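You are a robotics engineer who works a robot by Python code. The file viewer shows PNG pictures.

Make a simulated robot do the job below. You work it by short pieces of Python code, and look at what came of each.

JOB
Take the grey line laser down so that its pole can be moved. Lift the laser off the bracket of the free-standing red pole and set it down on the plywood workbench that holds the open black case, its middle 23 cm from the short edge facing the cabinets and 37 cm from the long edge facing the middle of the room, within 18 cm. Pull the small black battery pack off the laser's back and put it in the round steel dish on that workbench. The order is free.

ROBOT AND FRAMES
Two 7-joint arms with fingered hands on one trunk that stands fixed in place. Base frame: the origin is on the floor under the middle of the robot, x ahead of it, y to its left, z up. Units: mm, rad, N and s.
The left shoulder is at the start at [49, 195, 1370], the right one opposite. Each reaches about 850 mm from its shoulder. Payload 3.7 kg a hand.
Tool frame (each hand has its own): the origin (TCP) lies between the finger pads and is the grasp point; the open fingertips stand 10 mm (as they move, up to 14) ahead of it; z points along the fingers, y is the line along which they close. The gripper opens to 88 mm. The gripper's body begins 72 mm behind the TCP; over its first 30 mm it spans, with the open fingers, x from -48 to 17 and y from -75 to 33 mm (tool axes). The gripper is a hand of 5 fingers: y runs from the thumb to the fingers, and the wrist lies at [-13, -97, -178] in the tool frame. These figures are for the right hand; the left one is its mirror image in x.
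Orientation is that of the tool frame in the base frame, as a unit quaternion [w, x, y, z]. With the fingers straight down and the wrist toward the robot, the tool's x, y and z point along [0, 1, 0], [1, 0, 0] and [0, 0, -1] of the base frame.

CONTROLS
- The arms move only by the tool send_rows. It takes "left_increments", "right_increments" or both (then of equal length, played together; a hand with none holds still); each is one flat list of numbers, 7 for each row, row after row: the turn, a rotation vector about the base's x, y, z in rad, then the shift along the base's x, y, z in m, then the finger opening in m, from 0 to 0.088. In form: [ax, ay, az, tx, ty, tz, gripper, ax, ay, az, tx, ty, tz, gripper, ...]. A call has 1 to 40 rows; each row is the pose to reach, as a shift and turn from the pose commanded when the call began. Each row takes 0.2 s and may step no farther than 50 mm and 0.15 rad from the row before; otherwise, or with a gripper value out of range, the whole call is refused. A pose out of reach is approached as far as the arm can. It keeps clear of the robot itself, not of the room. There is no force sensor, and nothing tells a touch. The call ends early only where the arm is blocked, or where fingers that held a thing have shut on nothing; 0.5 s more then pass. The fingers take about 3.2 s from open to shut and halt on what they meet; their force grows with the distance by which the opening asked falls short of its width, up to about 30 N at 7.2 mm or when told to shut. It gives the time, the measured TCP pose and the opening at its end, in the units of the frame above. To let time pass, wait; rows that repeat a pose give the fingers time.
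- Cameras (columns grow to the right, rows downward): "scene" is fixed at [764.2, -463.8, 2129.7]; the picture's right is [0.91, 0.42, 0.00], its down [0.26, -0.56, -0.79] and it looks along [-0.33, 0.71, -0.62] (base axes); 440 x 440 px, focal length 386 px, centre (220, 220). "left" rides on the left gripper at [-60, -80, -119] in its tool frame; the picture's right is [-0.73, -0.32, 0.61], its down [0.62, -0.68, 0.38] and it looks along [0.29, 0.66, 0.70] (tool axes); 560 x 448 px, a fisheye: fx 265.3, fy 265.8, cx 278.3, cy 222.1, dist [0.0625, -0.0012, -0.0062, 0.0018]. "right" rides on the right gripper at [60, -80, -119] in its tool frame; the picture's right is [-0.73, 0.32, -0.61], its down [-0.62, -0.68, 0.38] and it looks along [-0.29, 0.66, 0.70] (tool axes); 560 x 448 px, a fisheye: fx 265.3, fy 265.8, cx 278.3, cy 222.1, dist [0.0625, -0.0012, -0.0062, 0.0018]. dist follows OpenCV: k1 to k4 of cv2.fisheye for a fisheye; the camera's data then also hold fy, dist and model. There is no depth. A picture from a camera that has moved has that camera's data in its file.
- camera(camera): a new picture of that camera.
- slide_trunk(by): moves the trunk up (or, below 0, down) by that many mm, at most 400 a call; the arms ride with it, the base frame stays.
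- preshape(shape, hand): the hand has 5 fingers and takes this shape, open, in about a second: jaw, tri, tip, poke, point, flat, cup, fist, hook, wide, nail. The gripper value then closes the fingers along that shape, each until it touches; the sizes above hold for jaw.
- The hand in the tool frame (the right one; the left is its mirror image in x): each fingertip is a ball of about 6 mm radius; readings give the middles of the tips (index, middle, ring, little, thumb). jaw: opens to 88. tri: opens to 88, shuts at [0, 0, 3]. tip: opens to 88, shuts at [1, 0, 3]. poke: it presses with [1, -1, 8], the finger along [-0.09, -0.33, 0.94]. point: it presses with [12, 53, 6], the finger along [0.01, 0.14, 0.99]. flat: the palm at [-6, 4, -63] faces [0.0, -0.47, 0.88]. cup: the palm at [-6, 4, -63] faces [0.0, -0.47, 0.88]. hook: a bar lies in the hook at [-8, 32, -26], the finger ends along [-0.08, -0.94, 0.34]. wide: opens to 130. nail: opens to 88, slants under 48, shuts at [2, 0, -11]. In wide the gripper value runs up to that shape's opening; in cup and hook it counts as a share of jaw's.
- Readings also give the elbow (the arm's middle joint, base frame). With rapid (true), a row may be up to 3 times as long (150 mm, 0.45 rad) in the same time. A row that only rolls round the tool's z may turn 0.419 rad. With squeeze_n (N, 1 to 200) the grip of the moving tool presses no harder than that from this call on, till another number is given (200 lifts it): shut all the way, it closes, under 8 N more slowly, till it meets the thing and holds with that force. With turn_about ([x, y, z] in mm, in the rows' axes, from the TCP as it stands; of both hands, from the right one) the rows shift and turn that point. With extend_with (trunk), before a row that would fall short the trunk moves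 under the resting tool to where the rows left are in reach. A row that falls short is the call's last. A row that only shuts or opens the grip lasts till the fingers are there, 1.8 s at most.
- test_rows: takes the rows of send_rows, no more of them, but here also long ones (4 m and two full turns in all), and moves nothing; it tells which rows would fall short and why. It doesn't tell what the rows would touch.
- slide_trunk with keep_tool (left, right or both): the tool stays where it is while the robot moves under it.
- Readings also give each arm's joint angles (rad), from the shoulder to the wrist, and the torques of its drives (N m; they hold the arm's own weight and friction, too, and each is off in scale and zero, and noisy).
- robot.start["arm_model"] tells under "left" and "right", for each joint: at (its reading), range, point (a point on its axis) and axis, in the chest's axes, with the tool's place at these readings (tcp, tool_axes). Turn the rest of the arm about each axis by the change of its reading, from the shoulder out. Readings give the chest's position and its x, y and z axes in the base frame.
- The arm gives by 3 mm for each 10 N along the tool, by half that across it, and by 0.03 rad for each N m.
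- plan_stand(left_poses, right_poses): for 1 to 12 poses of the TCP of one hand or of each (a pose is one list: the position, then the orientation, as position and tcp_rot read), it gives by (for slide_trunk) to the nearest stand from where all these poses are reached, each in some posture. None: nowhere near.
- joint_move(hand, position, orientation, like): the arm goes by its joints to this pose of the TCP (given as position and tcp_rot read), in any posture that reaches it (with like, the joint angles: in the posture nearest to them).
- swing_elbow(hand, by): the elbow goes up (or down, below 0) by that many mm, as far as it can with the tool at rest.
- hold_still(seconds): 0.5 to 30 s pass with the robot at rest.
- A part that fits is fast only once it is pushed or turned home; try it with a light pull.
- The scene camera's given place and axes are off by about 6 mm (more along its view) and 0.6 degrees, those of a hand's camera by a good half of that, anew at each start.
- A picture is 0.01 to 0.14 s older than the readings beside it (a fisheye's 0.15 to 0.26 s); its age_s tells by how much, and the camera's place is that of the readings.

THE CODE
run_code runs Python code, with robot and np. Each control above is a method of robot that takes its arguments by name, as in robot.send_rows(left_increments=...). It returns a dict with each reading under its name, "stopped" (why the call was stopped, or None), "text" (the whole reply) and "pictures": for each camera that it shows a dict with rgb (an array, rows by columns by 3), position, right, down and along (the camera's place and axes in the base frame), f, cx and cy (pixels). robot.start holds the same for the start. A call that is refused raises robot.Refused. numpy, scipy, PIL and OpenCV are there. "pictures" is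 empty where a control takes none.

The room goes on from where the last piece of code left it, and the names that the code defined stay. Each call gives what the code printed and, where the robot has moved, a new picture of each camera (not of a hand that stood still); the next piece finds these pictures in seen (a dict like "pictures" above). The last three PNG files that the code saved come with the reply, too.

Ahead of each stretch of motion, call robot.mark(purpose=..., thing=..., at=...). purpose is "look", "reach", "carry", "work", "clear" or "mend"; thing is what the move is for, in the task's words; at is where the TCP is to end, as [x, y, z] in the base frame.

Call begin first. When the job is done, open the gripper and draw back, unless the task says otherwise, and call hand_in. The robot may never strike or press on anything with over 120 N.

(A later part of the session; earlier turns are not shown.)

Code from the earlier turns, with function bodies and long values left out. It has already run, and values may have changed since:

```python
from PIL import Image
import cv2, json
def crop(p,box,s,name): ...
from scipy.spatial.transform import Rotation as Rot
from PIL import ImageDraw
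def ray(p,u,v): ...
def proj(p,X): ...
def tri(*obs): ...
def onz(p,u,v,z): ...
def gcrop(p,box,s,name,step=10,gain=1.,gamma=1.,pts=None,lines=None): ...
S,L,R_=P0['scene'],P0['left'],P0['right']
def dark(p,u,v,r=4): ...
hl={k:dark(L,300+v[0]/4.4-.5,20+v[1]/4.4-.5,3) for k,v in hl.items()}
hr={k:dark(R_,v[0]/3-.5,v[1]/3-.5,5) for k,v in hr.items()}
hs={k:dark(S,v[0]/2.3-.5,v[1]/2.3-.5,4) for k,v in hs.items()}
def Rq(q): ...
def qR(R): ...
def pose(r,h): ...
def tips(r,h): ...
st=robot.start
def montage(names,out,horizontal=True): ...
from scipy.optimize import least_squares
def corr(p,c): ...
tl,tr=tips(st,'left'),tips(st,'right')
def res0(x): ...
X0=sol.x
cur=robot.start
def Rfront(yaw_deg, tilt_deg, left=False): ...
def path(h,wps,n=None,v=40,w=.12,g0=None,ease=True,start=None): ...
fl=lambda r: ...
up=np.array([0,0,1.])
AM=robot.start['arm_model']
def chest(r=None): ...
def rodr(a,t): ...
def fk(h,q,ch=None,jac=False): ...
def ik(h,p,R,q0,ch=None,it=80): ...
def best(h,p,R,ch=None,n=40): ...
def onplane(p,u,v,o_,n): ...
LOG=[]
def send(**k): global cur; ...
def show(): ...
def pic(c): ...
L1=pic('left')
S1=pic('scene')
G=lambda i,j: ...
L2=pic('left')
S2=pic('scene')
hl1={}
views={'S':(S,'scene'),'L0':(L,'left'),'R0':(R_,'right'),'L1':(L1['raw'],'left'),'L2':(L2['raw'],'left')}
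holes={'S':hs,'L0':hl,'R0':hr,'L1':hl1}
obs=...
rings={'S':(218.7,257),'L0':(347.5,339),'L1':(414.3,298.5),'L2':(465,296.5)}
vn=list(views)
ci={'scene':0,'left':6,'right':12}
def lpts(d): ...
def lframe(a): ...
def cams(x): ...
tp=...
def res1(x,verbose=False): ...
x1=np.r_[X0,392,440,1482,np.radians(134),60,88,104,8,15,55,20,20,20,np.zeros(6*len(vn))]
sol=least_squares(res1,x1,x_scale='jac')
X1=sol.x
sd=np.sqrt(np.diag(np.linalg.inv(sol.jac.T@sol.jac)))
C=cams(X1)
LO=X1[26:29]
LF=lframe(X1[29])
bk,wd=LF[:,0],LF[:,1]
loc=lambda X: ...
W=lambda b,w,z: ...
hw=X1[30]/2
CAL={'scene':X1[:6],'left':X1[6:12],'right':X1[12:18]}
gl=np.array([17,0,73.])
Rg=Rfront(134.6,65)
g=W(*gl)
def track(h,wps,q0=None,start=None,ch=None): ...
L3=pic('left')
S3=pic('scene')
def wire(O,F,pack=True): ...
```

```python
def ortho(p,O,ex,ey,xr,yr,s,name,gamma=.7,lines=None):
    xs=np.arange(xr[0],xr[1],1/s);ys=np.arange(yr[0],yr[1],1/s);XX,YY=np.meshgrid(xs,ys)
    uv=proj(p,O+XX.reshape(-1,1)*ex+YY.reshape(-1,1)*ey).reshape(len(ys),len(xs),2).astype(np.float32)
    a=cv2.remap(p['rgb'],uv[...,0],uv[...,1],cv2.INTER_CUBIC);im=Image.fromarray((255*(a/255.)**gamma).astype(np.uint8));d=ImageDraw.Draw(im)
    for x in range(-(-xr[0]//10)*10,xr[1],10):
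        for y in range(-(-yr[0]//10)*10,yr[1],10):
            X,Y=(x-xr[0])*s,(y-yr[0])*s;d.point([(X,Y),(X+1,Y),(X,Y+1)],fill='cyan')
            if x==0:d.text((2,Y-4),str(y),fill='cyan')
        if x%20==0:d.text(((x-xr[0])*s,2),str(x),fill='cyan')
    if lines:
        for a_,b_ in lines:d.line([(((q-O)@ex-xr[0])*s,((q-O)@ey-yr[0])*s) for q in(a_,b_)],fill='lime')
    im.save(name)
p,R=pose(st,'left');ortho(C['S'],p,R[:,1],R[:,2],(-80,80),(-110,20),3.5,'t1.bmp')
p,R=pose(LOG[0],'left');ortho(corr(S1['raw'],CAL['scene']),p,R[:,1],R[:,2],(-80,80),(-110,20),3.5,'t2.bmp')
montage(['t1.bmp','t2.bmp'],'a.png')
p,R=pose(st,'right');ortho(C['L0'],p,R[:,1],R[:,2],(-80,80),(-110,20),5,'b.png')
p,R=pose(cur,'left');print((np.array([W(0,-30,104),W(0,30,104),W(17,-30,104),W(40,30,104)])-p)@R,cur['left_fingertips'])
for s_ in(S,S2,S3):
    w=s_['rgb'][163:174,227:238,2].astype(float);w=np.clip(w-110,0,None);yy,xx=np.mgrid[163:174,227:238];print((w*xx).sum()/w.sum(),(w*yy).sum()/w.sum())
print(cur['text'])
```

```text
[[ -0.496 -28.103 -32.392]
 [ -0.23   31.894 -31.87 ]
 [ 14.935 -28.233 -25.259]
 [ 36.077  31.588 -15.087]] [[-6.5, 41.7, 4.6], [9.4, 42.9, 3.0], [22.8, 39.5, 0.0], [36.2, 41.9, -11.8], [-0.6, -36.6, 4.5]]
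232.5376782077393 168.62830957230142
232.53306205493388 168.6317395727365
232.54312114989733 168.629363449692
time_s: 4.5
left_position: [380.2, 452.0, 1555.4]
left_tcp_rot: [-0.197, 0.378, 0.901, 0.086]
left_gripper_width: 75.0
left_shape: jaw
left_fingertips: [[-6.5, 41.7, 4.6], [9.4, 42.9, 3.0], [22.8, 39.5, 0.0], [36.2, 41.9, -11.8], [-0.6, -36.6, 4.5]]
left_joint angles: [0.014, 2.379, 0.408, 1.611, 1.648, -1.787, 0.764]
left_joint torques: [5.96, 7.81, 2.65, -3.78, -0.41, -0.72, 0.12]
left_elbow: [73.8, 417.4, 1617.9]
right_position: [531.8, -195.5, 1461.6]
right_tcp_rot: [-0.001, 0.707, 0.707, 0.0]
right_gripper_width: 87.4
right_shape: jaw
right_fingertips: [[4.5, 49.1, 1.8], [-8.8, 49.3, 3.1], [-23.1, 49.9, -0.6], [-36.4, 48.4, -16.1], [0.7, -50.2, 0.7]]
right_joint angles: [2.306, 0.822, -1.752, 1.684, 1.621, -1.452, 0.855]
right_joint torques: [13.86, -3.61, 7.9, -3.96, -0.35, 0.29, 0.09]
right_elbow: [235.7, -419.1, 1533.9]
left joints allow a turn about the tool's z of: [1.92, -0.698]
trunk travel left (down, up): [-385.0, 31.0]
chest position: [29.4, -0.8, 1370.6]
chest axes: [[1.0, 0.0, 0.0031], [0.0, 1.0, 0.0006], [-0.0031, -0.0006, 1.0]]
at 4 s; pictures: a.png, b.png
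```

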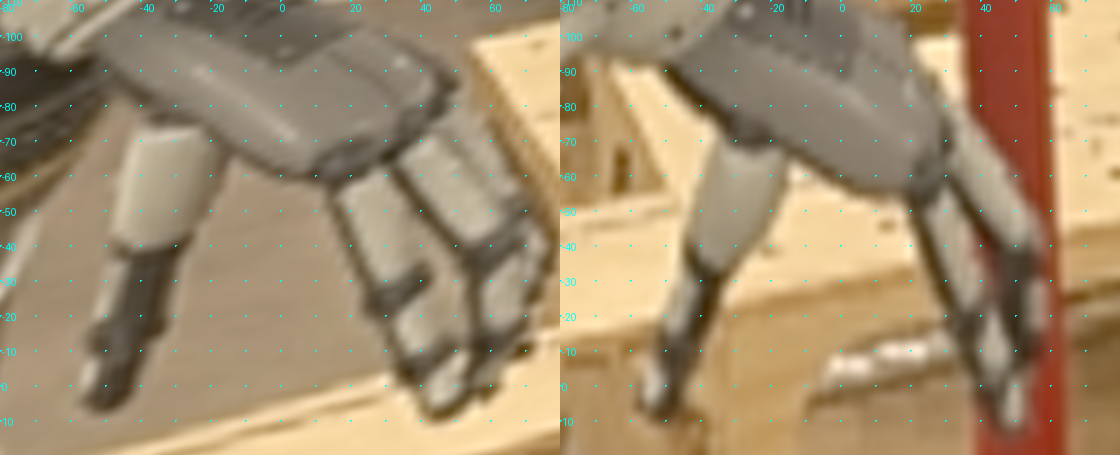

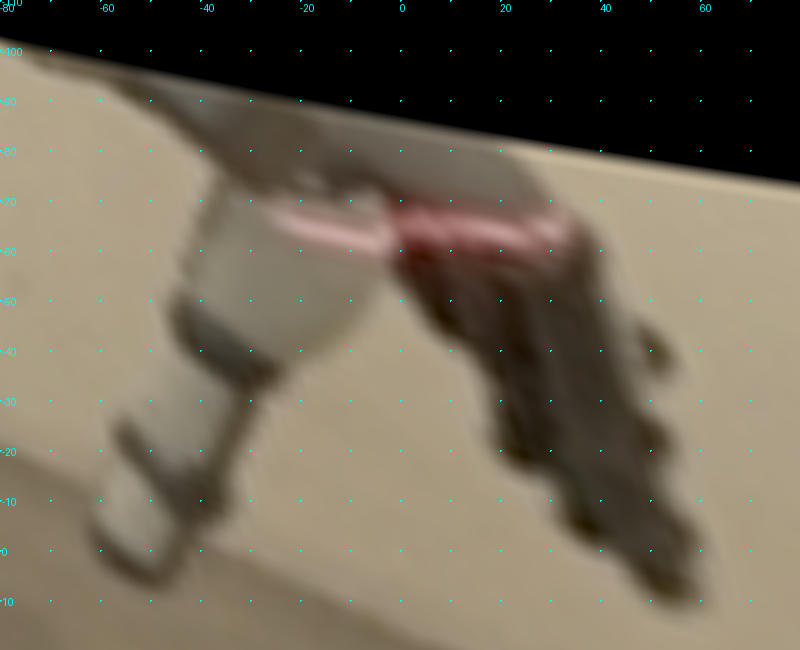

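```python
d=(W(16.5,0,78)-g)/1000
robot.mark(purpose='reach',thing='grey line laser',at=fl(W(16.5,0,78)))
send(left=[np.r_[0,0,0,d,.070],np.r_[0,0,0,d,0.0]])
L4=pic('left');S4=pic('scene')
print(loc(tips(cur,'left')),loc(pose(cur,'left')[0]));print(cur['text'])
gcrop(L4,(180,150,500,448),3.3,'a.png',gamma=.7,lines=wire(LO,LF))
gcrop(S4,(195,120,275,205),9,'b.png',step=5,gamma=.7)
```

```text
t 5.4 stopped None
left [379.1, 452.3, 1556.3] [-0.202, 0.378, 0.9, 0.083] g 65.0 q [0.009, 2.384, 0.408, 1.6, 1.653, -1.794, 0.754] tau [8.57, 10.44, 5.68, -6.32, -1.59, 0.01, 0.1] el [74.0, 413.4, 1622.7]
right [534.3, -194.6, 1461.2] [-0.001, 0.707, 0.707, 0.0] g 87.4 q [2.306, 0.822, -1.752, 1.684, 1.621, -1.452, 0.855] tau [14.33, -3.68, 7.74, -3.76, -0.33, 0.32, 0.06] el [235.7, -419.1, 1533.9]
[[ 10.347  35.167  69.008]
 [ 24.     35.381  77.097]
 [ 35.475  35.883  85.817]
 [ 42.106  35.977 101.542]
 [ 15.958 -34.389  72.114]] [[14.814 -2.183 75.876]]
time_s: 5.4
left_position: [379.1, 452.3, 1556.3]
left_tcp_rot: [-0.202, 0.378, 0.9, 0.083]
left_gripper_width: 65.0
left_shape: jaw
left_fingertips: [[-6.7, 37.4, 4.3], [9.1, 37.5, 2.8], [23.2, 37.9, -0.2], [35.9, 37.9, -11.6], [-0.8, -32.2, 3.9]]
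left_joint angles: [0.009, 2.384, 0.408, 1.6, 1.653, -1.794, 0.754]
left_joint torques: [8.57, 10.44, 5.68, -6.32, -1.59, 0.01, 0.1]
left_elbow: [74.0, 413.4, 1622.7]
right_position: [534.3, -194.6, 1461.2]
right_tcp_rot: [-0.001, 0.707, 0.707, 0.0]
right_gripper_width: 87.4
right_shape: jaw
right_fingertips: [[4.5, 49.1, 1.8], [-8.8, 49.3, 3.1], [-23.1, 49.9, -0.6], [-36.4, 48.4, -16.1], [0.7, -50.2, 0.7]]
right_joint angles: [2.306, 0.822, -1.752, 1.684, 1.621, -1.452, 0.855]
right_joint torques: [14.33, -3.68, 7.74, -3.76, -0.33, 0.32, 0.06]
right_elbow: [235.7, -419.1, 1533.9]
left joints allow a turn about the tool's z of: [1.745, -0.698]
trunk travel left (down, up): [-385.0, 31.0]
chest position: [29.4, 0.9, 1370.2]
chest axes: [[1.0, 0.0, 0.0029], [0.0, 1.0, 0.0001], [-0.0029, -0.0001, 1.0]]
at 5 s; pictures: scene, left, a.png, b.png
```

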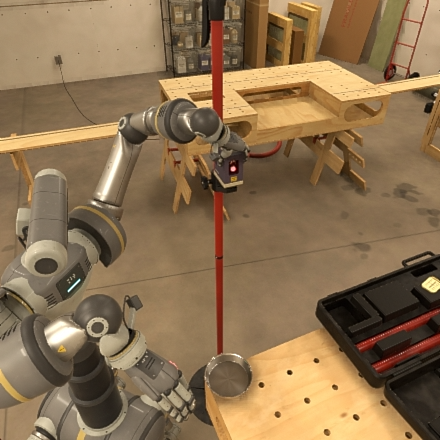

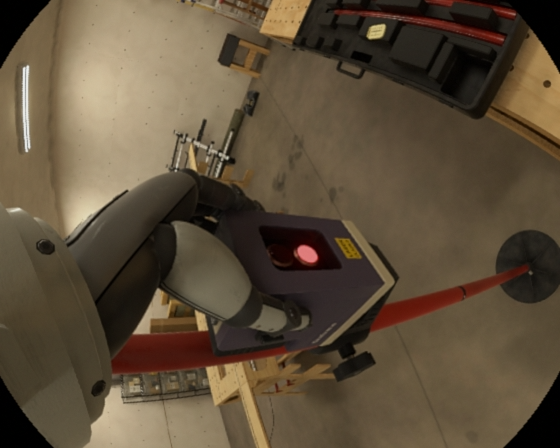

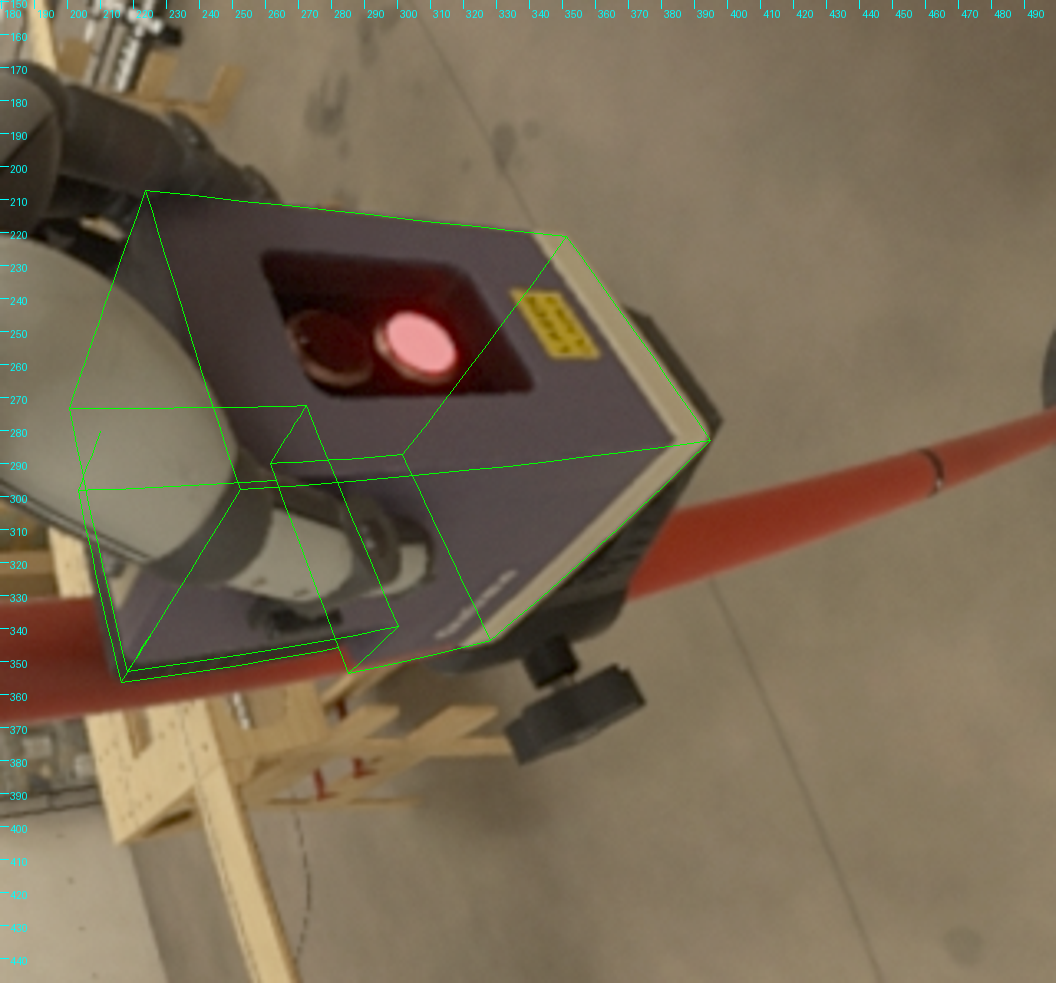

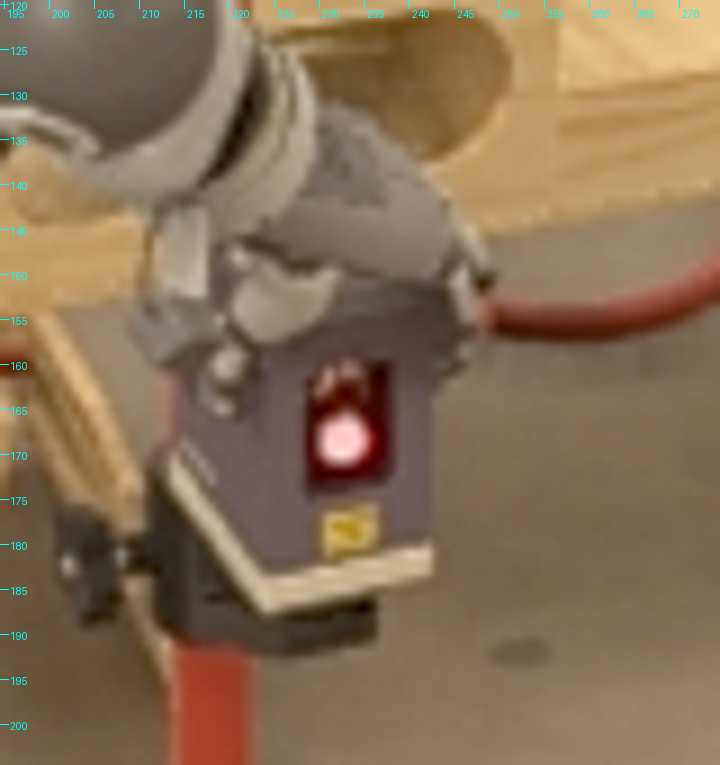

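```python
pg,Rgm=pose(cur,'left');GRASP=cur
LinT=(Rgm.T@(LO-pg),Rgm.T@LF)
def laser(r=None):
    p,R=pose(r or cur,'left');return p+R@LinT[0],R@LinT[1]
robot.mark(purpose='carry',thing='grey line laser',at=fl(pg+40*up))
send(left=[np.r_[0,0,0,0,0,z/1000,0] for z in(4,11,20,30,38)])
L5=pic('left');S5=pic('scene')
print(cur['left_fingertips'])
gcrop(L5,(180,150,500,448),3.3,'a.png',gamma=.7,lines=wire(*laser()))
gcrop(S5,(190,110,280,205),9,'b.png',step=5,gamma=.6)
```

```text
t 6.8 stopped None
left [378.1, 455.4, 1596.4] [-0.199, 0.377, 0.9, 0.085] g 62.4 q [-0.016, 2.447, 0.442, 1.452, 1.676, -1.819, 0.653] tau [8.07, 10.32, 5.46, -4.98, -1.19, 0.31, 0.03] el [76.5, 395.6, 1633.7]
right [534.1, -194.1, 1461.3] [0.0, 0.707, 0.707, -0.001] g 87.4 q [2.306, 0.822, -1.752, 1.684, 1.621, -1.452, 0.855] tau [14.04, -3.56, 7.66, -4.17, -0.23, 0.2, 0.04] el [235.7, -419.1, 1533.9]
[[-4.0, 35.9, 4.2], [9.1, 37.5, 2.8], [23.2, 36.2, 0.1], [35.1, 37.8, -10.2], [-0.8, -32.2, 3.9]]
at 7 s; pictures: scene, left, a.png, b.png
```

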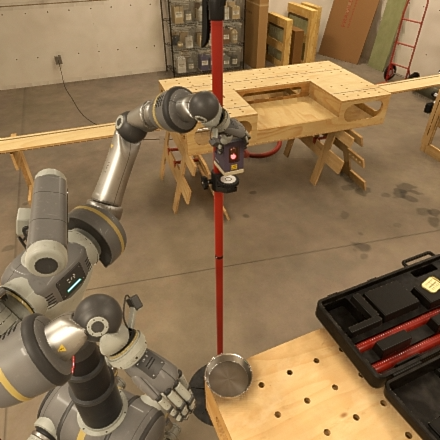

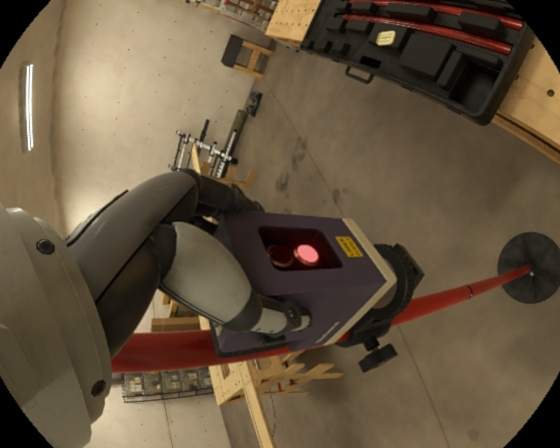

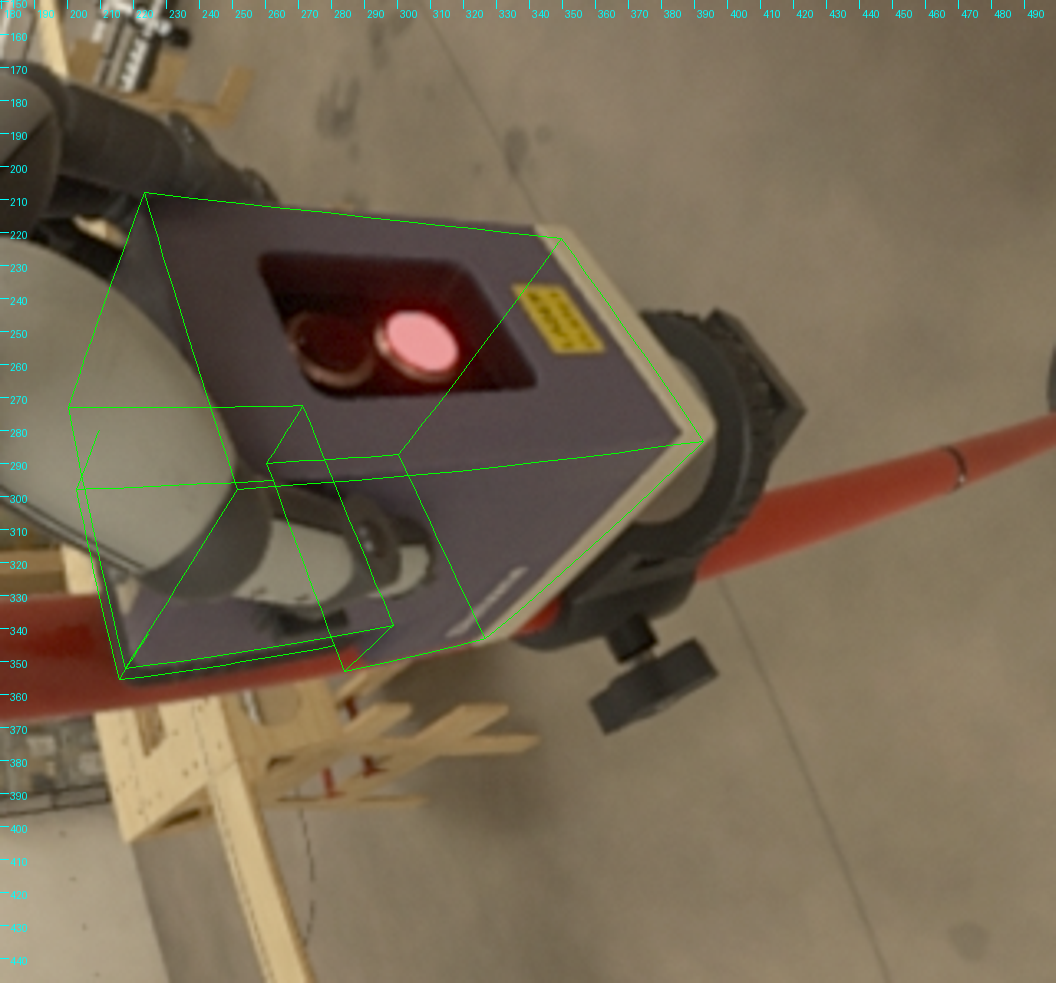

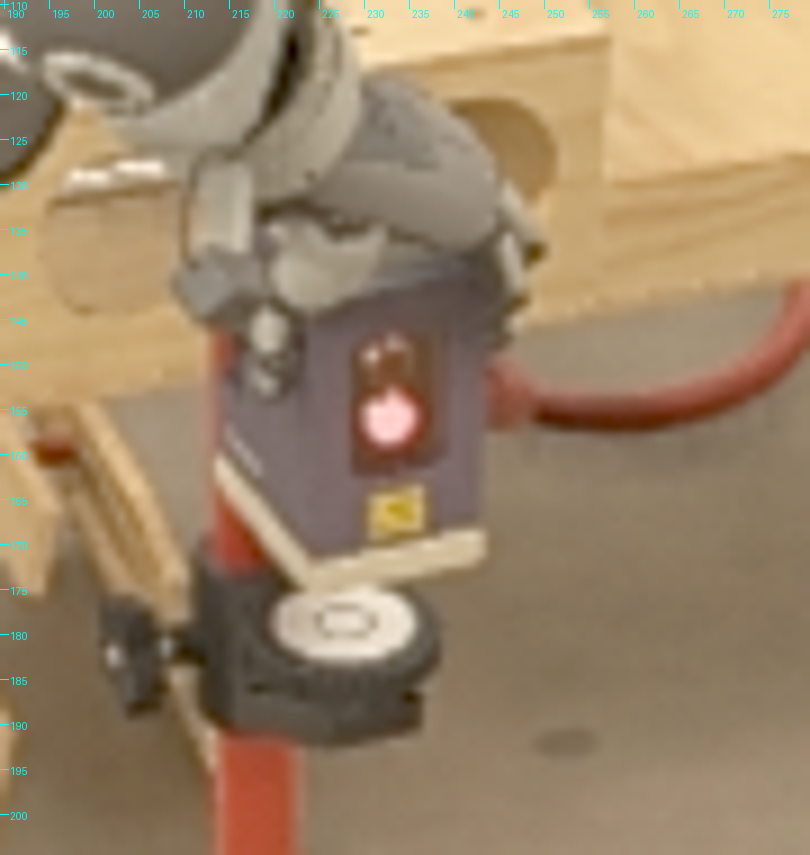

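```python
pole=X1[23:25]
def trackp(h,rows,ch=None,start=None,q0=None):
    q=np.array(cur[h+'_joint angles']) if q0 is None else q0;p0,R0=start or pose(cur,h);out=[]
    for r in rows:
        q,e=ik(h,p0+r[3:6]*1000,Rot.from_rotvec(r[:3]).as_matrix()@R0,q,ch);out.append((q,e,fk(h,q,ch)[2]))
    return out
pl,Rl=pose(cur,'left');gl=-LinT[1].T@LinT[0];print(gl)
for psi,hp in[(-35,[390,10,1380]),(-42,[400,10,1380]),(-42,[420,0,1400]),(-42,[420,0,1330])]:
    hp=np.array(hp,float);F=lframe(np.radians(psi));o=hp-F@gl;pk=o+F@[76,0,74]
    wl=[(pl-70*bk-5*up,Rfront(125,65),0),(np.array([465,230,1500.]),Rfront(50,65),0),(hp,Rfront(psi,65),0)]
    wr=[(pk+90*F[:,0]+15*up,Rfront(psi+180,10),80),(pk,Rfront(psi+180,10),80)]
    rl=path('left',wl);t=trackp('left',rl)
    print(psi,hp,len(rl),'min elbow-pole',min(np.linalg.norm(a[2][3][:2]-pole) for a in t).round(),t[-1][0],t[-1][2][3],'\n R',track('right',wr))
    print('  ',robot.test_rows(left_increments=fl(rl))['text'].split('\n')[0])
    print('  ',robot.test_rows(right_increments=fl(path('right',wr)))['text'].split('\n')[0])
```

```text
[14.814 -2.183 75.876]
-35 [ 390.   10. 1380.] 28 min elbow-pole 119.0 [-0.926  2.382  1.36   2.016  2.482 -0.928 -1.243] [ 261.571  404.239 1522.99 ] 
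 R (array([ 1.473,  0.801, -1.359,  1.643,  2.845, -1.082,  0.14 ]), np.float64(0.3), 0.02, array([ 301., -412., 1353.]))
   every row is in reach
   every row is in reach
-42 [ 400.   10. 1380.] 29 min elbow-pole 117.0 [-0.984  2.411  1.391  1.93   2.543 -1.025 -1.405] [ 274.412  396.502 1514.706] 
 R (array([ 1.481,  0.873, -1.375,  1.72 ,  2.833, -0.954,  0.165]), np.float64(0.0), 0.03, array([ 285., -430., 1356.]))
   every row is in reach
   every row is in reach
-42 [ 420.    0. 1400.] 29 min elbow-pole 122.0 [-0.989  2.473  1.419  1.812  2.563 -1.082 -1.419] [ 284.859  379.24  1520.806] 
 R (array([ 1.513,  0.842, -1.356,  1.618,  2.839, -1.03 ,  0.189]), np.float64(0.0), 0.02, array([ 293., -422., 1364.]))
   every row is in reach
   every row is in reach
-42 [ 420.    0. 1330.] 29 min elbow-pole 113.0 [-1.085  2.443  1.353  1.923  2.466 -0.949 -1.448] [ 293.773  387.998 1493.142] 
 R (array([ 1.398,  0.849, -1.4  ,  1.626,  2.836, -1.006,  0.042]), np.float64(0.0), 0.03, array([ 289., -424., 1335.]))
   every row is in reach
   every row is in reach
at 7 s; pictures: scene
```

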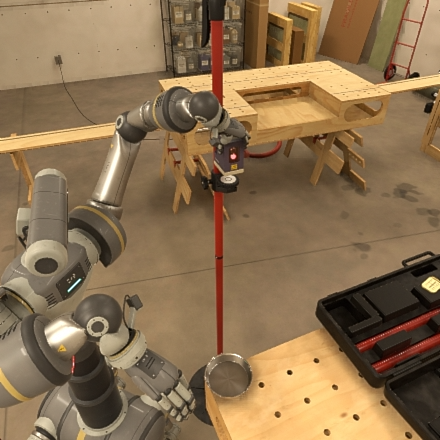

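```python
OB=[(np.r_[pole,z],15) for z in range(1000,1900,15)]+[(W(b,0,z),30) for b in(35,55,75,95,115) for z in(-15,-35)]+[(W(120,-50,-25),24)]
OP=np.array([o[0] for o in OB]);OR=np.array([o[1] for o in OB])
def body(h,q,ch=None):
    p,R,pts=fk(h,q,ch);s=1 if h=='right' else -1
    B=[(pts[1]+(pts[3]-pts[1])*t,60) for t in(.5,.75,1)]+[(pts[3]+(pts[5]-pts[3])*t,55) for t in(.25,.5,.75,1)]
    B+=[(p+R@np.array(c)*1.,r) for c,r in[([-13*s,-55,-125],48),([-13*s,0,-70],48),([-13*s,25,-20],42),([0,-40,-15],20),([60*s,-80,-119],30)]]
    return np.array([b[0] for b in B]),np.array([b[1] for b in B])
def clear(q,ch=None):
    B,r=body('left',q,ch);p,R,_=fk('left',q,ch);c=p+R@(LinT[0]+LinT[1]@[43,0,52]);B=np.r_[B,[c]];r=np.r_[r,62]
    return (np.linalg.norm(B[:,None]-OP[None],axis=2)-r[:,None]-OR[None]).min()
def ik_el(h,p,R,q0,ez,ch=None):
    q,e=ik(h,p,R,q0,ch)
    for _ in range(60):
        _,_,pts,J=fk(h,q,ch,True);n=np.linalg.svd(J)[2][-1];dz=(fk(h,q+1e-3*n,ch)[2][3][2]-pts[3][2])/1e-3
        if abs(ez-pts[3][2])<2:break
        q,e=ik(h,p,R,q+n*np.clip((ez-pts[3][2])/dz,-.1,.1),ch)
    return q,e
psi=-45;hp=np.array([410,30,1270.])
for ez in(1200,1260):
  qB,e=ik_el('left',hp,Rfront(psi,65),[1.4,.7,-1.2,2.1,2.,-1.3,-1.4],ez);print('B',qB,e,fk('left',qB)[2][3],clear(qB))
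  for pA,yA in[([400,290,1400],60),([380,270,1370],50),([380,290,1380],70),([370,250,1380],40),([390,300,1440],80)]:
    rl=path('left',[(pl-65*bk-25*wd-8*up,Rfront(125,65),0),(np.array(pA,float),Rfront(yA,65),0)]);t=trackp('left',rl);qA=t[-1][0]
    print(pA,yA,len(rl),'qA',qA,'clear rows',[int(clear(a[0])) for a in t])
    for s in(.15,.3,.5,.7,.85):
        q=qA+s*(qB-qA);p,R,pts=fk('left',q);print('     ',s,p.round(),'tilt',np.degrees(np.arccos((R@LinT[1])[2,2])).round(),'clr',clear(q).round(),pts[3].round())
```

```text
B [ 0.916  0.37  -0.47   2.013  1.67  -1.846 -1.115] 0.002362977610032365 [ 315.955  304.038 1200.356] 144.3152155049328
[400, 290, 1400] 60 13 qA [-0.04   1.92   0.621  2.296  1.623 -1.25   0.277] clear rows [14, 18, 23, 26, 30, 33, 38, 44, 52, 60, 69, 79, 76]
      0.15 [ 395.  332. 1368.] tilt 6.0 clr 33.0 [  70.  525. 1425.]
      0.3 [ 397.  340. 1325.] tilt 11.0 clr 1.0 [  84.  528. 1348.]
      0.5 [ 411.  297. 1273.] tilt 16.0 clr 8.0 [ 134.  500. 1260.]
      0.7 [ 427.  206. 1249.] tilt 15.0 clr 49.0 [ 207.  440. 1205.]
      0.85 [ 428.  120. 1252.] tilt 9.0 clr 74.0 [ 265.  377. 1191.]
[380, 270, 1370] 50 14 qA [-0.038  1.8    0.62   2.41   1.619 -1.224  0.174] clear rows [14, 18, 24, 28, 33, 38, 45, 53, 62, 72, 82, 90, 72, 64]
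      0.15 [ 383.  304. 1346.] tilt 5.0 clr 35.0 [  74.  529. 1391.]
      0.3 [ 390.  308. 1312.] tilt 10.0 clr 16.0 [  91.  524. 1321.]
      0.5 [ 407.  269. 1271.] tilt 14.0 clr 27.0 [ 142.  492. 1244.]
      0.7 [ 423.  188. 1252.] tilt 13.0 clr 51.0 [ 212.  432. 1198.]
      0.85 [ 424.  111. 1255.] tilt 8.0 clr 79.0 [ 267.  372. 1189.]
[380, 290, 1380] 70 11 qA [ 0.009  1.948  0.557  2.402  1.541 -1.318  0.532] clear rows [14, 19, 24, 27, 30, 34, 42, 52, 63, 77, 86]
      0.15 [ 378.  326. 1354.] tilt 6.0 clr 45.0 [  68.  524. 1432.]
      0.3 [ 383.  332. 1317.] tilt 12.0 clr 19.0 [  84.  528. 1355.]
      0.5 [ 401.  291. 1270.] tilt 17.0 clr 26.0 [ 135.  502. 1266.]
      0.7 [ 421.  205. 1248.] tilt 15.0 clr 47.0 [ 208.  442. 1209.]
      0.85 [ 424.  120. 1252.] tilt 9.0 clr 73.0 [ 266.  378. 1193.]
[370, 250, 1380] 40 16 qA [-0.071  1.786  0.703  2.405  1.742 -1.188  0.011] clear rows [13, 18, 24, 29, 35, 42, 49, 58, 67, 77, 87, 96, 102, 87, 73, 67]
      0.15 [ 376.  289. 1358.] tilt 4.0 clr 37.0 [  74.  529. 1388.]
      0.3 [ 385.  299. 1324.] tilt 9.0 clr 13.0 [  90.  524. 1319.]
      0.5 [ 404.  265. 1281.] tilt 13.0 clr 22.0 [ 140.  491. 1242.]
      0.7 [ 421.  187. 1258.] tilt 12.0 clr 52.0 [ 211.  431. 1196.]
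      0.85 [ 423.  110. 1258.] tilt 8.0 clr 79.0 [ 267.  372. 1188.]
[390, 300, 1440] 80 10 qA [ 0.009  2.112  0.623  2.225  1.663 -1.39   0.579] clear rows [14, 18, 24, 28, 31, 35, 41, 48, 52, 55]
      0.15 [ 380.  353. 1404.] tilt 7.0 clr 23.0 [  60.  513. 1478.]
      0.3 [ 380.  368. 1353.] tilt 15.0 clr 13.0 [  73.  529. 1393.]
      0.5 [ 399.  328. 1286.] tilt 20.0 clr -4.0 [ 123.  512. 1289.]
      0.7 [ 423.  231. 1251.] tilt 18.0 clr 41.0 [ 201.  453. 1219.]
      0.85 [ 428.  134. 1251.] tilt 11.0 clr 67.0 [ 263.  385. 1196.]
B [ 1.098  0.6   -0.757  2.013  1.832 -1.55  -1.169] 0.0011387845502340782 [ 314.348  367.134 1260.032] 81.33644850742564
[400, 290, 1400] 60 13 qA [-0.04   1.92   0.621  2.296  1.623 -1.25   0.277] clear rows [14, 18, 23, 26, 30, 33, 38, 44, 52, 60, 69, 79, 76]
      0.15 [ 396.  326. 1370.] tilt 6.0 clr 36.0 [  68.  524. 1435.]
      0.3 [ 400.  329. 1331.] tilt 11.0 clr 7.0 [  80.  529. 1370.]
      0.5 [ 416.  283. 1286.] tilt 15.0 clr 16.0 [ 128.  512. 1296.]
      0.7 [ 431.  194. 1265.] tilt 13.0 clr 35.0 [ 200.  470. 1252.]
      0.85 [ 429.  112. 1264.] tilt 8.0 clr 32.0 [ 260.  424. 1245.]
[380, 270, 1370] 50 14 qA [-0.038  1.8    0.62   2.41   1.619 -1.224  0.174] clear rows [14, 18, 24, 28, 33, 38, 45, 53, 62, 72, 82, 90, 72, 64]
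      0.15 [ 384.  297. 1347.] tilt 5.0 clr 36.0 [  73.  528. 1402.]
      0.3 [ 392.  296. 1317.] tilt 10.0 clr 19.0 [  88.  527. 1343.]
      0.5 [ 410.  254. 1283.] tilt 13.0 clr 30.0 [ 137.  506. 1280.]
      0.7 [ 425.  175. 1267.] tilt 12.0 clr 35.0 [ 207.  463. 1245.]
      0.85 [ 424.  103. 1267.] tilt 7.0 clr 35.0 [ 263.  419. 1243.]
[380, 290, 1380] 70 11 qA [ 0.009  1.948  0.557  2.402  1.541 -1.318  0.532] clear rows [14, 19, 24, 27, 30, 34, 42, 52, 63, 77, 86]
      0.15 [ 379.  321. 1354.] tilt 6.0 clr 48.0 [  65.  522. 1442.]
      0.3 [ 385.  322. 1321.] tilt 12.0 clr 21.0 [  78.  529. 1376.]
      0.5 [ 404.  279. 1281.] tilt 16.0 clr 24.0 [ 127.  514. 1301.]
      0.7 [ 423.  193. 1262.] tilt 14.0 clr 36.0 [ 200.  471. 1256.]
      0.85 [ 425.  113. 1263.] tilt 8.0 clr 31.0 [ 260.  424. 1247.]
[370, 250, 1380] 40 16 qA [-0.071  1.786  0.703  2.405  1.742 -1.188  0.011] clear rows [13, 18, 24, 29, 35, 42, 49, 58, 67, 77, 87, 96, 102, 87, 73, 67]
      0.15 [ 377.  281. 1359.] tilt 5.0 clr 38.0 [  73.  528. 1399.]
      0.3 [ 388.  285. 1330.] tilt 9.0 clr 17.0 [  88.  527. 1341.]
      0.5 [ 407.  248. 1294.] tilt 13.0 clr 29.0 [ 136.  505. 1278.]
      0.7 [ 423.  172. 1275.] tilt 12.0 clr 35.0 [ 206.  463. 1244.]
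      0.85 [ 423.  101. 1270.] tilt 7.0 clr 35.0 [ 263.  419. 1242.]
[390, 300, 1440] 80 10 qA [ 0.009  2.112  0.623  2.225  1.663 -1.39   0.579] clear rows [14, 18, 24, 28, 31, 35, 41, 48, 52, 55]
      0.15 [ 381.  348. 1406.] tilt 7.0 clr 27.0 [  56.  509. 1488.]
      0.3 [ 384.  360. 1358.] tilt 14.0 clr 20.0 [  65.  527. 1413.]
      0.5 [ 404.  317. 1299.] tilt 19.0 clr -2.0 [ 113.  521. 1324.]
      0.7 [ 427.  220. 1267.] tilt 16.0 clr 29.0 [ 191.  481. 1266.]
      0.85 [ 430.  127. 1263.] tilt 10.0 clr 27.0 [ 255.  430. 1251.]
at 7 s; pictures: none, as the robot has not moved
```

```python
prev=st
for r in LOG:
    rows=path('left',[(*pose(r,'left'),0)],start=pose(prev,'left'));t=trackp('left',rows,start=pose(prev,'left'),q0=np.array(prev['left_joint angles']))
    print(t[-1][0]-np.array(r['left_joint angles']));prev=r
for mid,hp in[([400,240,1200],[420,30,1190]),([390,250,1160],[420,30,1160])]:
    wl=[(pl-65*bk-25*wd-8*up,Rfront(125,65),0),(np.array([390,285,1400.]),Rfront(75,65),0),(np.array(mid,float),Rfront(45,65),0),(np.array(hp,float),Rfront(-45,65),0)]
    rl=path('left',wl);t=trackp('left',rl);print(len(rl))
    for a,r in list(zip(t,rl))[::2]:print((pl+r[3:6]*1000).round(),a[0],a[2][3].round(),int(clear(a[0])))
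    o=robot.test_rows(left_increments=fl(rl));print(o['text'],o.keys())
```

```text
[-0.003  0.002  0.001 -0.    -0.001  0.003  0.001]
[ 0.01   0.021 -0.038  0.001  0.03   0.024  0.001]
[-0.004  0.005  0.004  0.002  0.004 -0.002  0.007]
[-0.002  0.004  0.003  0.005  0.004 -0.001  0.006]
[ 0.003 -0.001 -0.     0.008 -0.001  0.     0.003]
30
[ 386.  440. 1596.] [-0.032  2.463  0.468  1.47   1.696 -1.807  0.664] [  84.  395. 1637.] 14
[ 406.  384. 1585.] [-0.064  2.489  0.558  1.557  1.761 -1.743  0.679] [  91.  386. 1642.] 24
[ 402.  348. 1553.] [-0.023  2.408  0.612  1.766  1.774 -1.644  0.67 ] [  79.  406. 1628.] 24
[ 396.  320. 1500.] [ 0.003  2.286  0.631  2.005  1.742 -1.523  0.666] [  72.  436. 1602.] 31
[ 391.  298. 1438.] [-0.002  2.149  0.615  2.227  1.659 -1.392  0.644] [  73.  466. 1567.] 57
[ 390.  277. 1371.] [-0.058  2.021  0.564  2.402  1.512 -1.255  0.608] [  83.  489. 1528.] 91
[ 394.  262. 1275.] [-0.23   1.901  0.431  2.513  1.177 -1.086  0.614] [ 103.  507. 1481.] 53
[ 399.  245. 1205.] [-0.448  1.871  0.355  2.513  0.888 -0.891  0.578] [ 121.  511. 1456.] 37
[ 402.  224. 1198.] [-0.476  1.911  0.335  2.513  0.937 -0.7    0.386] [ 129.  507. 1464.] 32
[ 406.  200. 1195.] [-0.496  2.014  0.311  2.466  1.061 -0.481  0.162] [ 146.  493. 1490.] 22
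[ 409.  172. 1193.] [-0.506  2.229  0.243  2.402  1.281 -0.19  -0.114] [ 176.  455. 1540.] 32
[ 412.  142. 1192.] [-0.522  2.566  0.137  2.326  1.046  0.204  0.099] [ 214.  374. 1600.] 94
[ 415.  109. 1191.] [-0.622  2.566  0.275  2.237  0.488  0.292  0.53 ] [ 237.  371. 1585.] 88
[ 417.   73. 1190.] [-0.752  2.566  0.457  2.132  0.106  0.418  0.789] [ 264.  367. 1562.] 81
[ 420.   38. 1190.] [-0.91   2.566  0.67   2.023 -0.179  0.565  0.959] [ 291.  362. 1530.] 55
left hand would fall short: row 13, 14, 15, 16, 17 (row 13: joint 4 at its end (1 is at the shoulder); short by 25.0 mm and 0.052 rad; another posture of the arm reaches the last pose; with extend_with the robot looks for a place from which the rows are in reach)
left fingertips at the last pose, as now bent (base frame): [[393.0, 6.0, 1185.0], [401.0, -4.0, 1191.0], [410.0, -11.0, 1200.0], [413.0, -17.0, 1215.0], [444.0, 51.0, 1186.0]] dict_keys(['stopped', 'text', 'left hand would fall short', 'left fingertips at the last pose, as now bent (base frame)', 'pictures'])
31
[ 386.  440. 1596.] [-0.032  2.463  0.468  1.47   1.696 -1.807  0.664] [  84.  395. 1637.] 14
[ 406.  384. 1585.] [-0.064  2.489  0.558  1.557  1.761 -1.743  0.679] [  91.  386. 1642.] 24
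[ 402.  346. 1553.] [-0.024  2.41   0.613  1.766  1.776 -1.644  0.673] [  79.  406. 1629.] 25
[ 396.  317. 1500.] [ 0.     2.293  0.635  2.006  1.746 -1.522  0.673] [  73.  434. 1604.] 34
[ 391.  295. 1438.] [-0.006  2.155  0.62   2.227  1.662 -1.391  0.65 ] [  74.  464. 1568.] 59
[ 390.  279. 1372.] [-0.054  2.021  0.561  2.4    1.512 -1.264  0.614] [  83.  489. 1528.] 91
[ 390.  269. 1275.] [-0.201  1.876  0.412  2.513  1.171 -1.13   0.632] [  98.  510. 1474.] 53
[ 390.  260. 1187.] [-0.439  1.798  0.285  2.513  0.793 -0.957  0.622] [ 110.  519. 1434.] 48
[ 390.  246. 1160.] [-0.524  1.807  0.246  2.513  0.71  -0.785  0.514] [ 117.  518. 1429.] 49
[ 391.  227. 1160.] [-0.495  1.878  0.193  2.507  0.816 -0.573  0.3  ] [ 125.  512. 1450.] 38
[ 394.  202. 1160.] [-0.531  2.043  0.18   2.453  0.918 -0.327  0.137] [ 153.  490. 1490.] 18
[ 398.  173. 1160.] [-0.583  2.283  0.164  2.386  0.995 -0.047  0.025] [ 195.  445. 1539.] 27
[ 403.  138. 1160.] [-0.638  2.535  0.159  2.304  0.969  0.22   0.018] [ 237.  382. 1575.] 77
[ 409.  100. 1160.] [-0.744  2.566  0.317  2.202  0.436  0.309  0.451] [ 262.  370. 1561.] 74
[ 416.   57. 1160.] [-0.902  2.566  0.55   2.077 -0.045  0.441  0.818] [ 290.  364. 1529.] 53
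[ 420.   30. 1160.] [-1.034  2.566  0.732  1.987 -0.29   0.56   0.984] [ 309.  361. 1500.] 36
left hand would fall short: row 13, 14, 15, 16, 17, 18, 19, 20, 21 (row 13: joint 4 at its end (1 is at the shoulder); short by 26.0 mm and 0.035 rad; another posture of the arm reaches the last pose; with extend_with the robot looks for a place from which the rows are in reach)
left fingertips at the last pose, as now bent (base frame): [[393.0, 6.0, 1155.0], [401.0, -4.0, 1161.0], [410.0, -11.0, 1170.0], [413.0, -17.0, 1185.0], [444.0, 51.0, 1156.0]] dict_keys(['stopped', 'text', 'left hand would fall short', 'left fingertips at the last pose, as now bent (base frame)', 'pictures'])
at 7 s; pictures: scene
```

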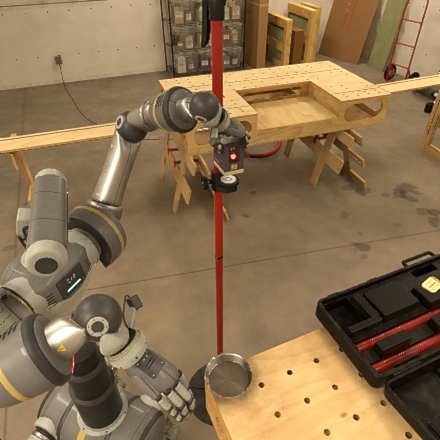

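```python
As=[]
for pA,yA in[([380,270,1370],50),([380,290,1380],70),([370,270,1400],60),([350,300,1420],80),([340,310,1420],90),([360,280,1420],70),([350,250,1440],50),([385,290,1340],65),([330,290,1470],80)]:
    rl=path('left',[(pl-65*bk-25*wd-8*up,Rfront(125,65),0),(np.array(pA,float),Rfront(yA,65),0)]);t=trackp('left',rl)
    As.append((pA,yA,t[-1][0],t[-1][1]))
res=[]
for psi,hp in[(-45,[350,40,1250]),(-45,[350,40,1320]),(-45,[370,60,1250]),(-50,[350,60,1200]),(-50,[340,20,1250]),(-50,[390,80,1200]),(-50,[350,70,1280])]:
  for ez in(1170,1220):
    qB,e=ik_el('left',np.array(hp,float),Rfront(psi,65),[1.4,.7,-1.2,2.1,2.,-1.3,-1.4],ez)
    if e>1:continue
    for pA,yA,qA,eA in As:
        qs=[qA+s*(qB-qA) for s in np.linspace(0,1,15)];f=[fk('left',q) for q in qs]
        res.append((round(min(clear(q) for q in qs)),round(max(np.degrees(np.arccos((a[1]@LinT[1])[2,2])) for a in f)),round(min(a[0][2] for a in f)-hp[2]),round(max(a[0][1] for a in f)-pA[1]),pA,yA,round(qA[3],2),psi,hp,ez,qB))
res.sort(key=lambda a:-a[0])
for r in res[:25]:print(r)
```

```text
(39, 16, -23, 19, [385, 290, 1340], 65, np.float64(2.46), -45, [350, 40, 1250], 1170, array([ 0.78 ,  0.412, -0.422,  2.252,  1.684, -1.84 , -1.003]))
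(39, 17, -27, 19, [385, 290, 1340], 65, np.float64(2.46), -50, [340, 20, 1250], 1170, array([ 0.802,  0.359, -0.473,  2.239,  1.693, -1.849, -1.022]))
(38, 14, -13, 15, [385, 290, 1340], 65, np.float64(2.46), -45, [350, 40, 1250], 1220, array([ 0.92 ,  0.622, -0.629,  2.252,  1.781, -1.585, -1.045]))
(38, 16, -6, 21, [385, 290, 1340], 65, np.float64(2.46), -50, [350, 60, 1200], 1170, array([ 0.698,  0.594, -0.515,  2.235,  1.72 , -1.705, -1.245]))
(38, 15, -15, 15, [385, 290, 1340], 65, np.float64(2.46), -50, [340, 20, 1250], 1220, array([ 0.948,  0.563, -0.677,  2.239,  1.791, -1.594, -1.066]))
(38, 18, -31, 22, [385, 290, 1340], 65, np.float64(2.46), -50, [350, 70, 1280], 1170, array([ 0.816,  0.355, -0.278,  2.206,  1.819, -2.007, -1.012]))
(37, 19, -51, 20, [385, 290, 1340], 65, np.float64(2.46), -45, [350, 40, 1320], 1170, array([ 0.944,  0.25 , -0.307,  2.19 ,  1.773, -2.007, -0.822]))
(37, 18, -46, 18, [385, 290, 1340], 65, np.float64(2.46), -45, [350, 40, 1320], 1220, array([ 0.986,  0.361, -0.389,  2.19 ,  1.816, -1.885, -0.852]))
(37, 16, -21, 24, [385, 290, 1340], 65, np.float64(2.46), -45, [370, 60, 1250], 1170, array([ 0.772,  0.427, -0.366,  2.187,  1.702, -1.885, -1.08 ]))
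(36, 14, -1, 17, [385, 290, 1340], 65, np.float64(2.46), -50, [350, 60, 1200], 1220, array([ 0.853,  0.761, -0.731,  2.235,  1.808, -1.489, -1.287]))
(35, 15, -23, 17, [385, 290, 1340], 65, np.float64(2.46), -50, [350, 70, 1280], 1220, array([ 0.92 ,  0.59 , -0.476,  2.206,  1.909, -1.749, -1.094]))
(34, 14, -12, 19, [385, 290, 1340], 65, np.float64(2.46), -45, [370, 60, 1250], 1220, array([ 0.903,  0.647, -0.584,  2.187,  1.809, -1.625, -1.129]))
(33, 12, -2, 20, [380, 270, 1370], 50, np.float64(2.41), -45, [350, 40, 1250], 1220, array([ 0.92 ,  0.622, -0.629,  2.252,  1.781, -1.585, -1.045]))
(33, 12, -1, 28, [380, 270, 1370], 50, np.float64(2.41), -50, [350, 60, 1200], 1170, array([ 0.698,  0.594, -0.515,  2.235,  1.72 , -1.705, -1.245]))
(33, 13, -4, 20, [380, 270, 1370], 50, np.float64(2.41), -50, [340, 20, 1250], 1220, array([ 0.948,  0.563, -0.677,  2.239,  1.791, -1.594, -1.066]))
(32, 14, -13, 27, [380, 270, 1370], 50, np.float64(2.41), -45, [350, 40, 1250], 1170, array([ 0.78 ,  0.412, -0.422,  2.252,  1.684, -1.84 , -1.003]))
(32, 16, -6, 31, [385, 290, 1340], 65, np.float64(2.46), -50, [390, 80, 1200], 1170, array([ 0.712,  0.565, -0.455,  2.089,  1.72 , -1.79 , -1.358]))
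(31, 18, -17, 30, [380, 290, 1380], 70, np.float64(2.4), -45, [350, 40, 1250], 1170, array([ 0.78 ,  0.412, -0.422,  2.252,  1.684, -1.84 , -1.003]))
(31, 10, 0, 22, [380, 270, 1370], 50, np.float64(2.41), -50, [350, 60, 1200], 1220, array([ 0.853,  0.761, -0.731,  2.235,  1.808, -1.489, -1.287]))
(31, 15, -16, 26, [380, 270, 1370], 50, np.float64(2.41), -50, [340, 20, 1250], 1170, array([ 0.802,  0.359, -0.473,  2.239,  1.693, -1.849, -1.022]))
(31, 19, -21, 30, [380, 290, 1380], 70, np.float64(2.4), -50, [340, 20, 1250], 1170, array([ 0.802,  0.359, -0.473,  2.239,  1.693, -1.849, -1.022]))
(30, 17, -3, 32, [380, 290, 1380], 70, np.float64(2.4), -50, [350, 60, 1200], 1170, array([ 0.698,  0.594, -0.515,  2.235,  1.72 , -1.705, -1.245]))
(30, 14, -1, 26, [385, 290, 1340], 65, np.float64(2.46), -50, [390, 80, 1200], 1220, array([ 0.858,  0.745, -0.688,  2.088,  1.832, -1.565, -1.405]))
(29, 16, -7, 25, [380, 290, 1380], 70, np.float64(2.4), -45, [350, 40, 1250], 1220, array([ 0.92 ,  0.622, -0.629,  2.252,  1.781, -1.585, -1.045]))
(29, 17, -9, 25, [380, 290, 1380], 70, np.float64(2.4), -50, [340, 20, 1250], 1220, array([ 0.948,  0.563, -0.677,  2.239,  1.791, -1.594, -1.066]))
at 7 s; pictures: none, as the robot has not moved
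```

```python
print('knob',loc(tri((C['L2'],377,361),(C['L1'],349,329),(C['S'],204,182.5))[0]))
pA=np.array([383,282,1347.]);yA=60
rl=path('left',[(pl-65*bk-25*wd-6*up,Rfront(125,65),0),(pA,Rfront(yA,65),0)],n=15);t=trackp('left',rl);qA=t[-1][0];print(qA,[int(clear(a[0])) for a in t])
for a in t[:9]:
    p,R,_=fk('left',a[0]);print(loc(p+(LinT[0]+np.array([[87,30,0],[87,-30,0],[0,30,0]])@LinT[1].T)@R.T).round().tolist())
psi=-50;hp=np.array([355,60,1230.]);qB,e=ik_el('left',hp,Rfront(psi,65),[1.4,.7,-1.2,2.1,2.,-1.3,-1.4],1205)
print(qB,[int(clear(qA+s*(qB-qA))) for s in np.linspace(0,1,15)])
F=lframe(np.radians(psi));o=hp-F@gl;pk=o+F@[76,0,76];Rr=Rfront(psi+180,10);wait=pk+130*F[:,0]+25*up
rr=path('right',[(wait,Rr,76)]);print(len(rr),wait,track('right',[(wait,Rr,76)]),track('right',[(wait,Rr,76),(pk,Rr,76)]))
print(robot.test_rows(left_increments=fl(rl))['text'])
print(robot.test_rows(right_increments=fl(path('right',[(wait,Rr,76),(pk,Rr,76)])))['text'])
```

```text
knob [[131.801 -50.615 -58.57 ]]
[-0.031  1.825  0.528  2.456  1.473 -1.25   0.39 ] [13, 18, 24, 28, 30, 32, 35, 39, 45, 54, 62, 74, 89, 71, 64]
[[74.0, 29.0, 40.0], [76.0, -31.0, 39.0], [-13.0, 26.0, 40.0]]
[[42.0, 24.0, 38.0], [48.0, -36.0, 37.0], [-44.0, 16.0, 38.0]]
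[[17.0, 18.0, 33.0], [27.0, -42.0, 33.0], [-69.0, 2.0, 34.0]]
[[0.0, 12.0, 27.0], [17.0, -45.0, 27.0], [-83.0, -11.0, 27.0]]
[[-16.0, 7.0, 18.0], [6.0, -48.0, 17.0], [-97.0, -25.0, 18.0]]
[[-32.0, 2.0, 5.0], [-4.0, -51.0, 5.0], [-109.0, -38.0, 5.0]]
[[-47.0, -3.0, -11.0], [-14.0, -53.0, -11.0], [-120.0, -50.0, -11.0]]
[[-62.0, -8.0, -30.0], [-24.0, -55.0, -30.0], [-129.0, -63.0, -29.0]]
[[-75.0, -13.0, -51.0], [-33.0, -56.0, -52.0], [-137.0, -74.0, -51.0]]
[ 0.838  0.646 -0.582  2.213  1.814 -1.645 -1.208] [64, 52, 43, 37, 35, 38, 45, 55, 60, 55, 54, 45, 43, 50, 67]
15 [ 476.219  -87.86  1255.124] (array([ 1.245,  0.956, -1.405,  1.618,  2.846, -0.955, -0.118]), np.float64(0.0), 0.02, array([ 256., -449., 1307.])) (array([ 1.206,  0.917, -1.504,  1.979,  2.773, -0.54 , -0.097]), np.float64(0.0), 0.09, array([ 261., -440., 1292.]))
every row is in reach
left fingertips at the last pose, as now bent (base frame): [[413.0, 261.0, 1342.0], [420.0, 271.0, 1348.0], [425.0, 281.0, 1357.0], [430.0, 286.0, 1372.0], [356.0, 298.0, 1343.0]]
every row is in reach
right fingertips at the last pose, as now bent (base frame): [[427.0, 44.0, 1235.0], [428.0, 44.0, 1221.0], [432.0, 39.0, 1208.0], [442.0, 24.0, 1198.0], [352.0, -21.0, 1230.0]]
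at 7 s; pictures: scene
```

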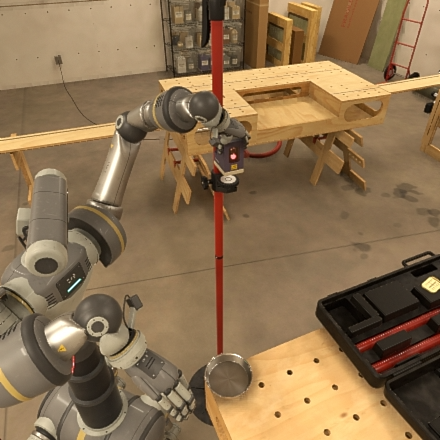

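```python
OB=[(np.r_[pole,z],15) for z in range(1000,1900,15)]+[(W(b,0,z),30) for b in(40,55,75,95,115) for z in(-15,-35)]+[(W(122,0,-60),28),(W(127,-50,-56),24)]
OP=np.array([o[0] for o in OB]);OR=np.array([o[1] for o in OB])
for pA,yA in[([383,282,1347],60),([360,275,1375],60),([350,270,1385],55),([340,260,1400],50),([370,275,1355],58)]:
    rl=path('left',[(pl-80*bk-25*wd-8*up,Rfront(124,65),0),(np.array(pA,float),Rfront(yA,65),0)],n=15);t=trackp('left',rl);qA=t[-1][0]
    for hp,ez in[([355,60,1230],1205),([335,45,1250],1210)]:
        qB,e=ik_el('left',np.array(hp,float),Rfront(psi,65),[1.4,.7,-1.2,2.1,2.,-1.3,-1.4],ez)
        print(pA,qA,hp,[int(clear(qA+s*(qB-qA))) for s in np.linspace(0,1,15)])
```

```text
[383, 282, 1347] [-0.036  1.824  0.533  2.456  1.472 -1.252  0.389] [355, 60, 1230] [74, 59, 45, 34, 27, 24, 27, 36, 49, 55, 54, 45, 43, 50, 67]
[383, 282, 1347] [-0.036  1.824  0.533  2.456  1.472 -1.252  0.389] [335, 45, 1250] [74, 59, 46, 36, 29, 28, 31, 40, 53, 56, 49, 42, 44, 56, 78]
[360, 275, 1375] [ 0.039  1.832  0.601  2.468  1.594 -1.327  0.386] [355, 60, 1230] [93, 76, 59, 44, 32, 24, 23, 29, 41, 53, 53, 43, 41, 50, 67]
[360, 275, 1375] [ 0.039  1.832  0.601  2.468  1.594 -1.327  0.386] [335, 45, 1250] [93, 77, 60, 45, 34, 27, 27, 33, 46, 55, 47, 40, 43, 56, 78]
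[350, 270, 1385] [ 0.061  1.791  0.647  2.465  1.667 -1.343  0.288] [355, 60, 1230] [94, 77, 60, 44, 32, 24, 23, 28, 40, 53, 51, 43, 42, 50, 67]
[350, 270, 1385] [ 0.061  1.791  0.647  2.465  1.667 -1.343  0.288] [335, 45, 1250] [94, 77, 61, 46, 34, 27, 27, 33, 45, 54, 45, 40, 43, 56, 78]
[340, 260, 1400] [ 0.063  1.79   0.714  2.45   1.76  -1.342  0.206] [355, 60, 1230] [99, 84, 65, 48, 34, 24, 21, 25, 37, 52, 51, 42, 42, 50, 67]
[340, 260, 1400] [ 0.063  1.79   0.714  2.45   1.76  -1.342  0.206] [335, 45, 1250] [99, 84, 66, 49, 36, 27, 25, 30, 42, 54, 45, 39, 43, 56, 78]
[370, 275, 1355] [-0.004  1.804  0.565  2.48   1.525 -1.281  0.364] [355, 60, 1230] [81, 65, 51, 39, 30, 26, 28, 35, 48, 55, 54, 44, 43, 50, 67]
[370, 275, 1355] [-0.004  1.804  0.565  2.48   1.525 -1.281  0.364] [335, 45, 1250] [81, 65, 51, 40, 32, 29, 32, 40, 52, 56, 48, 41, 44, 57, 78]
at 7 s; pictures: none, as the robot has not moved
```

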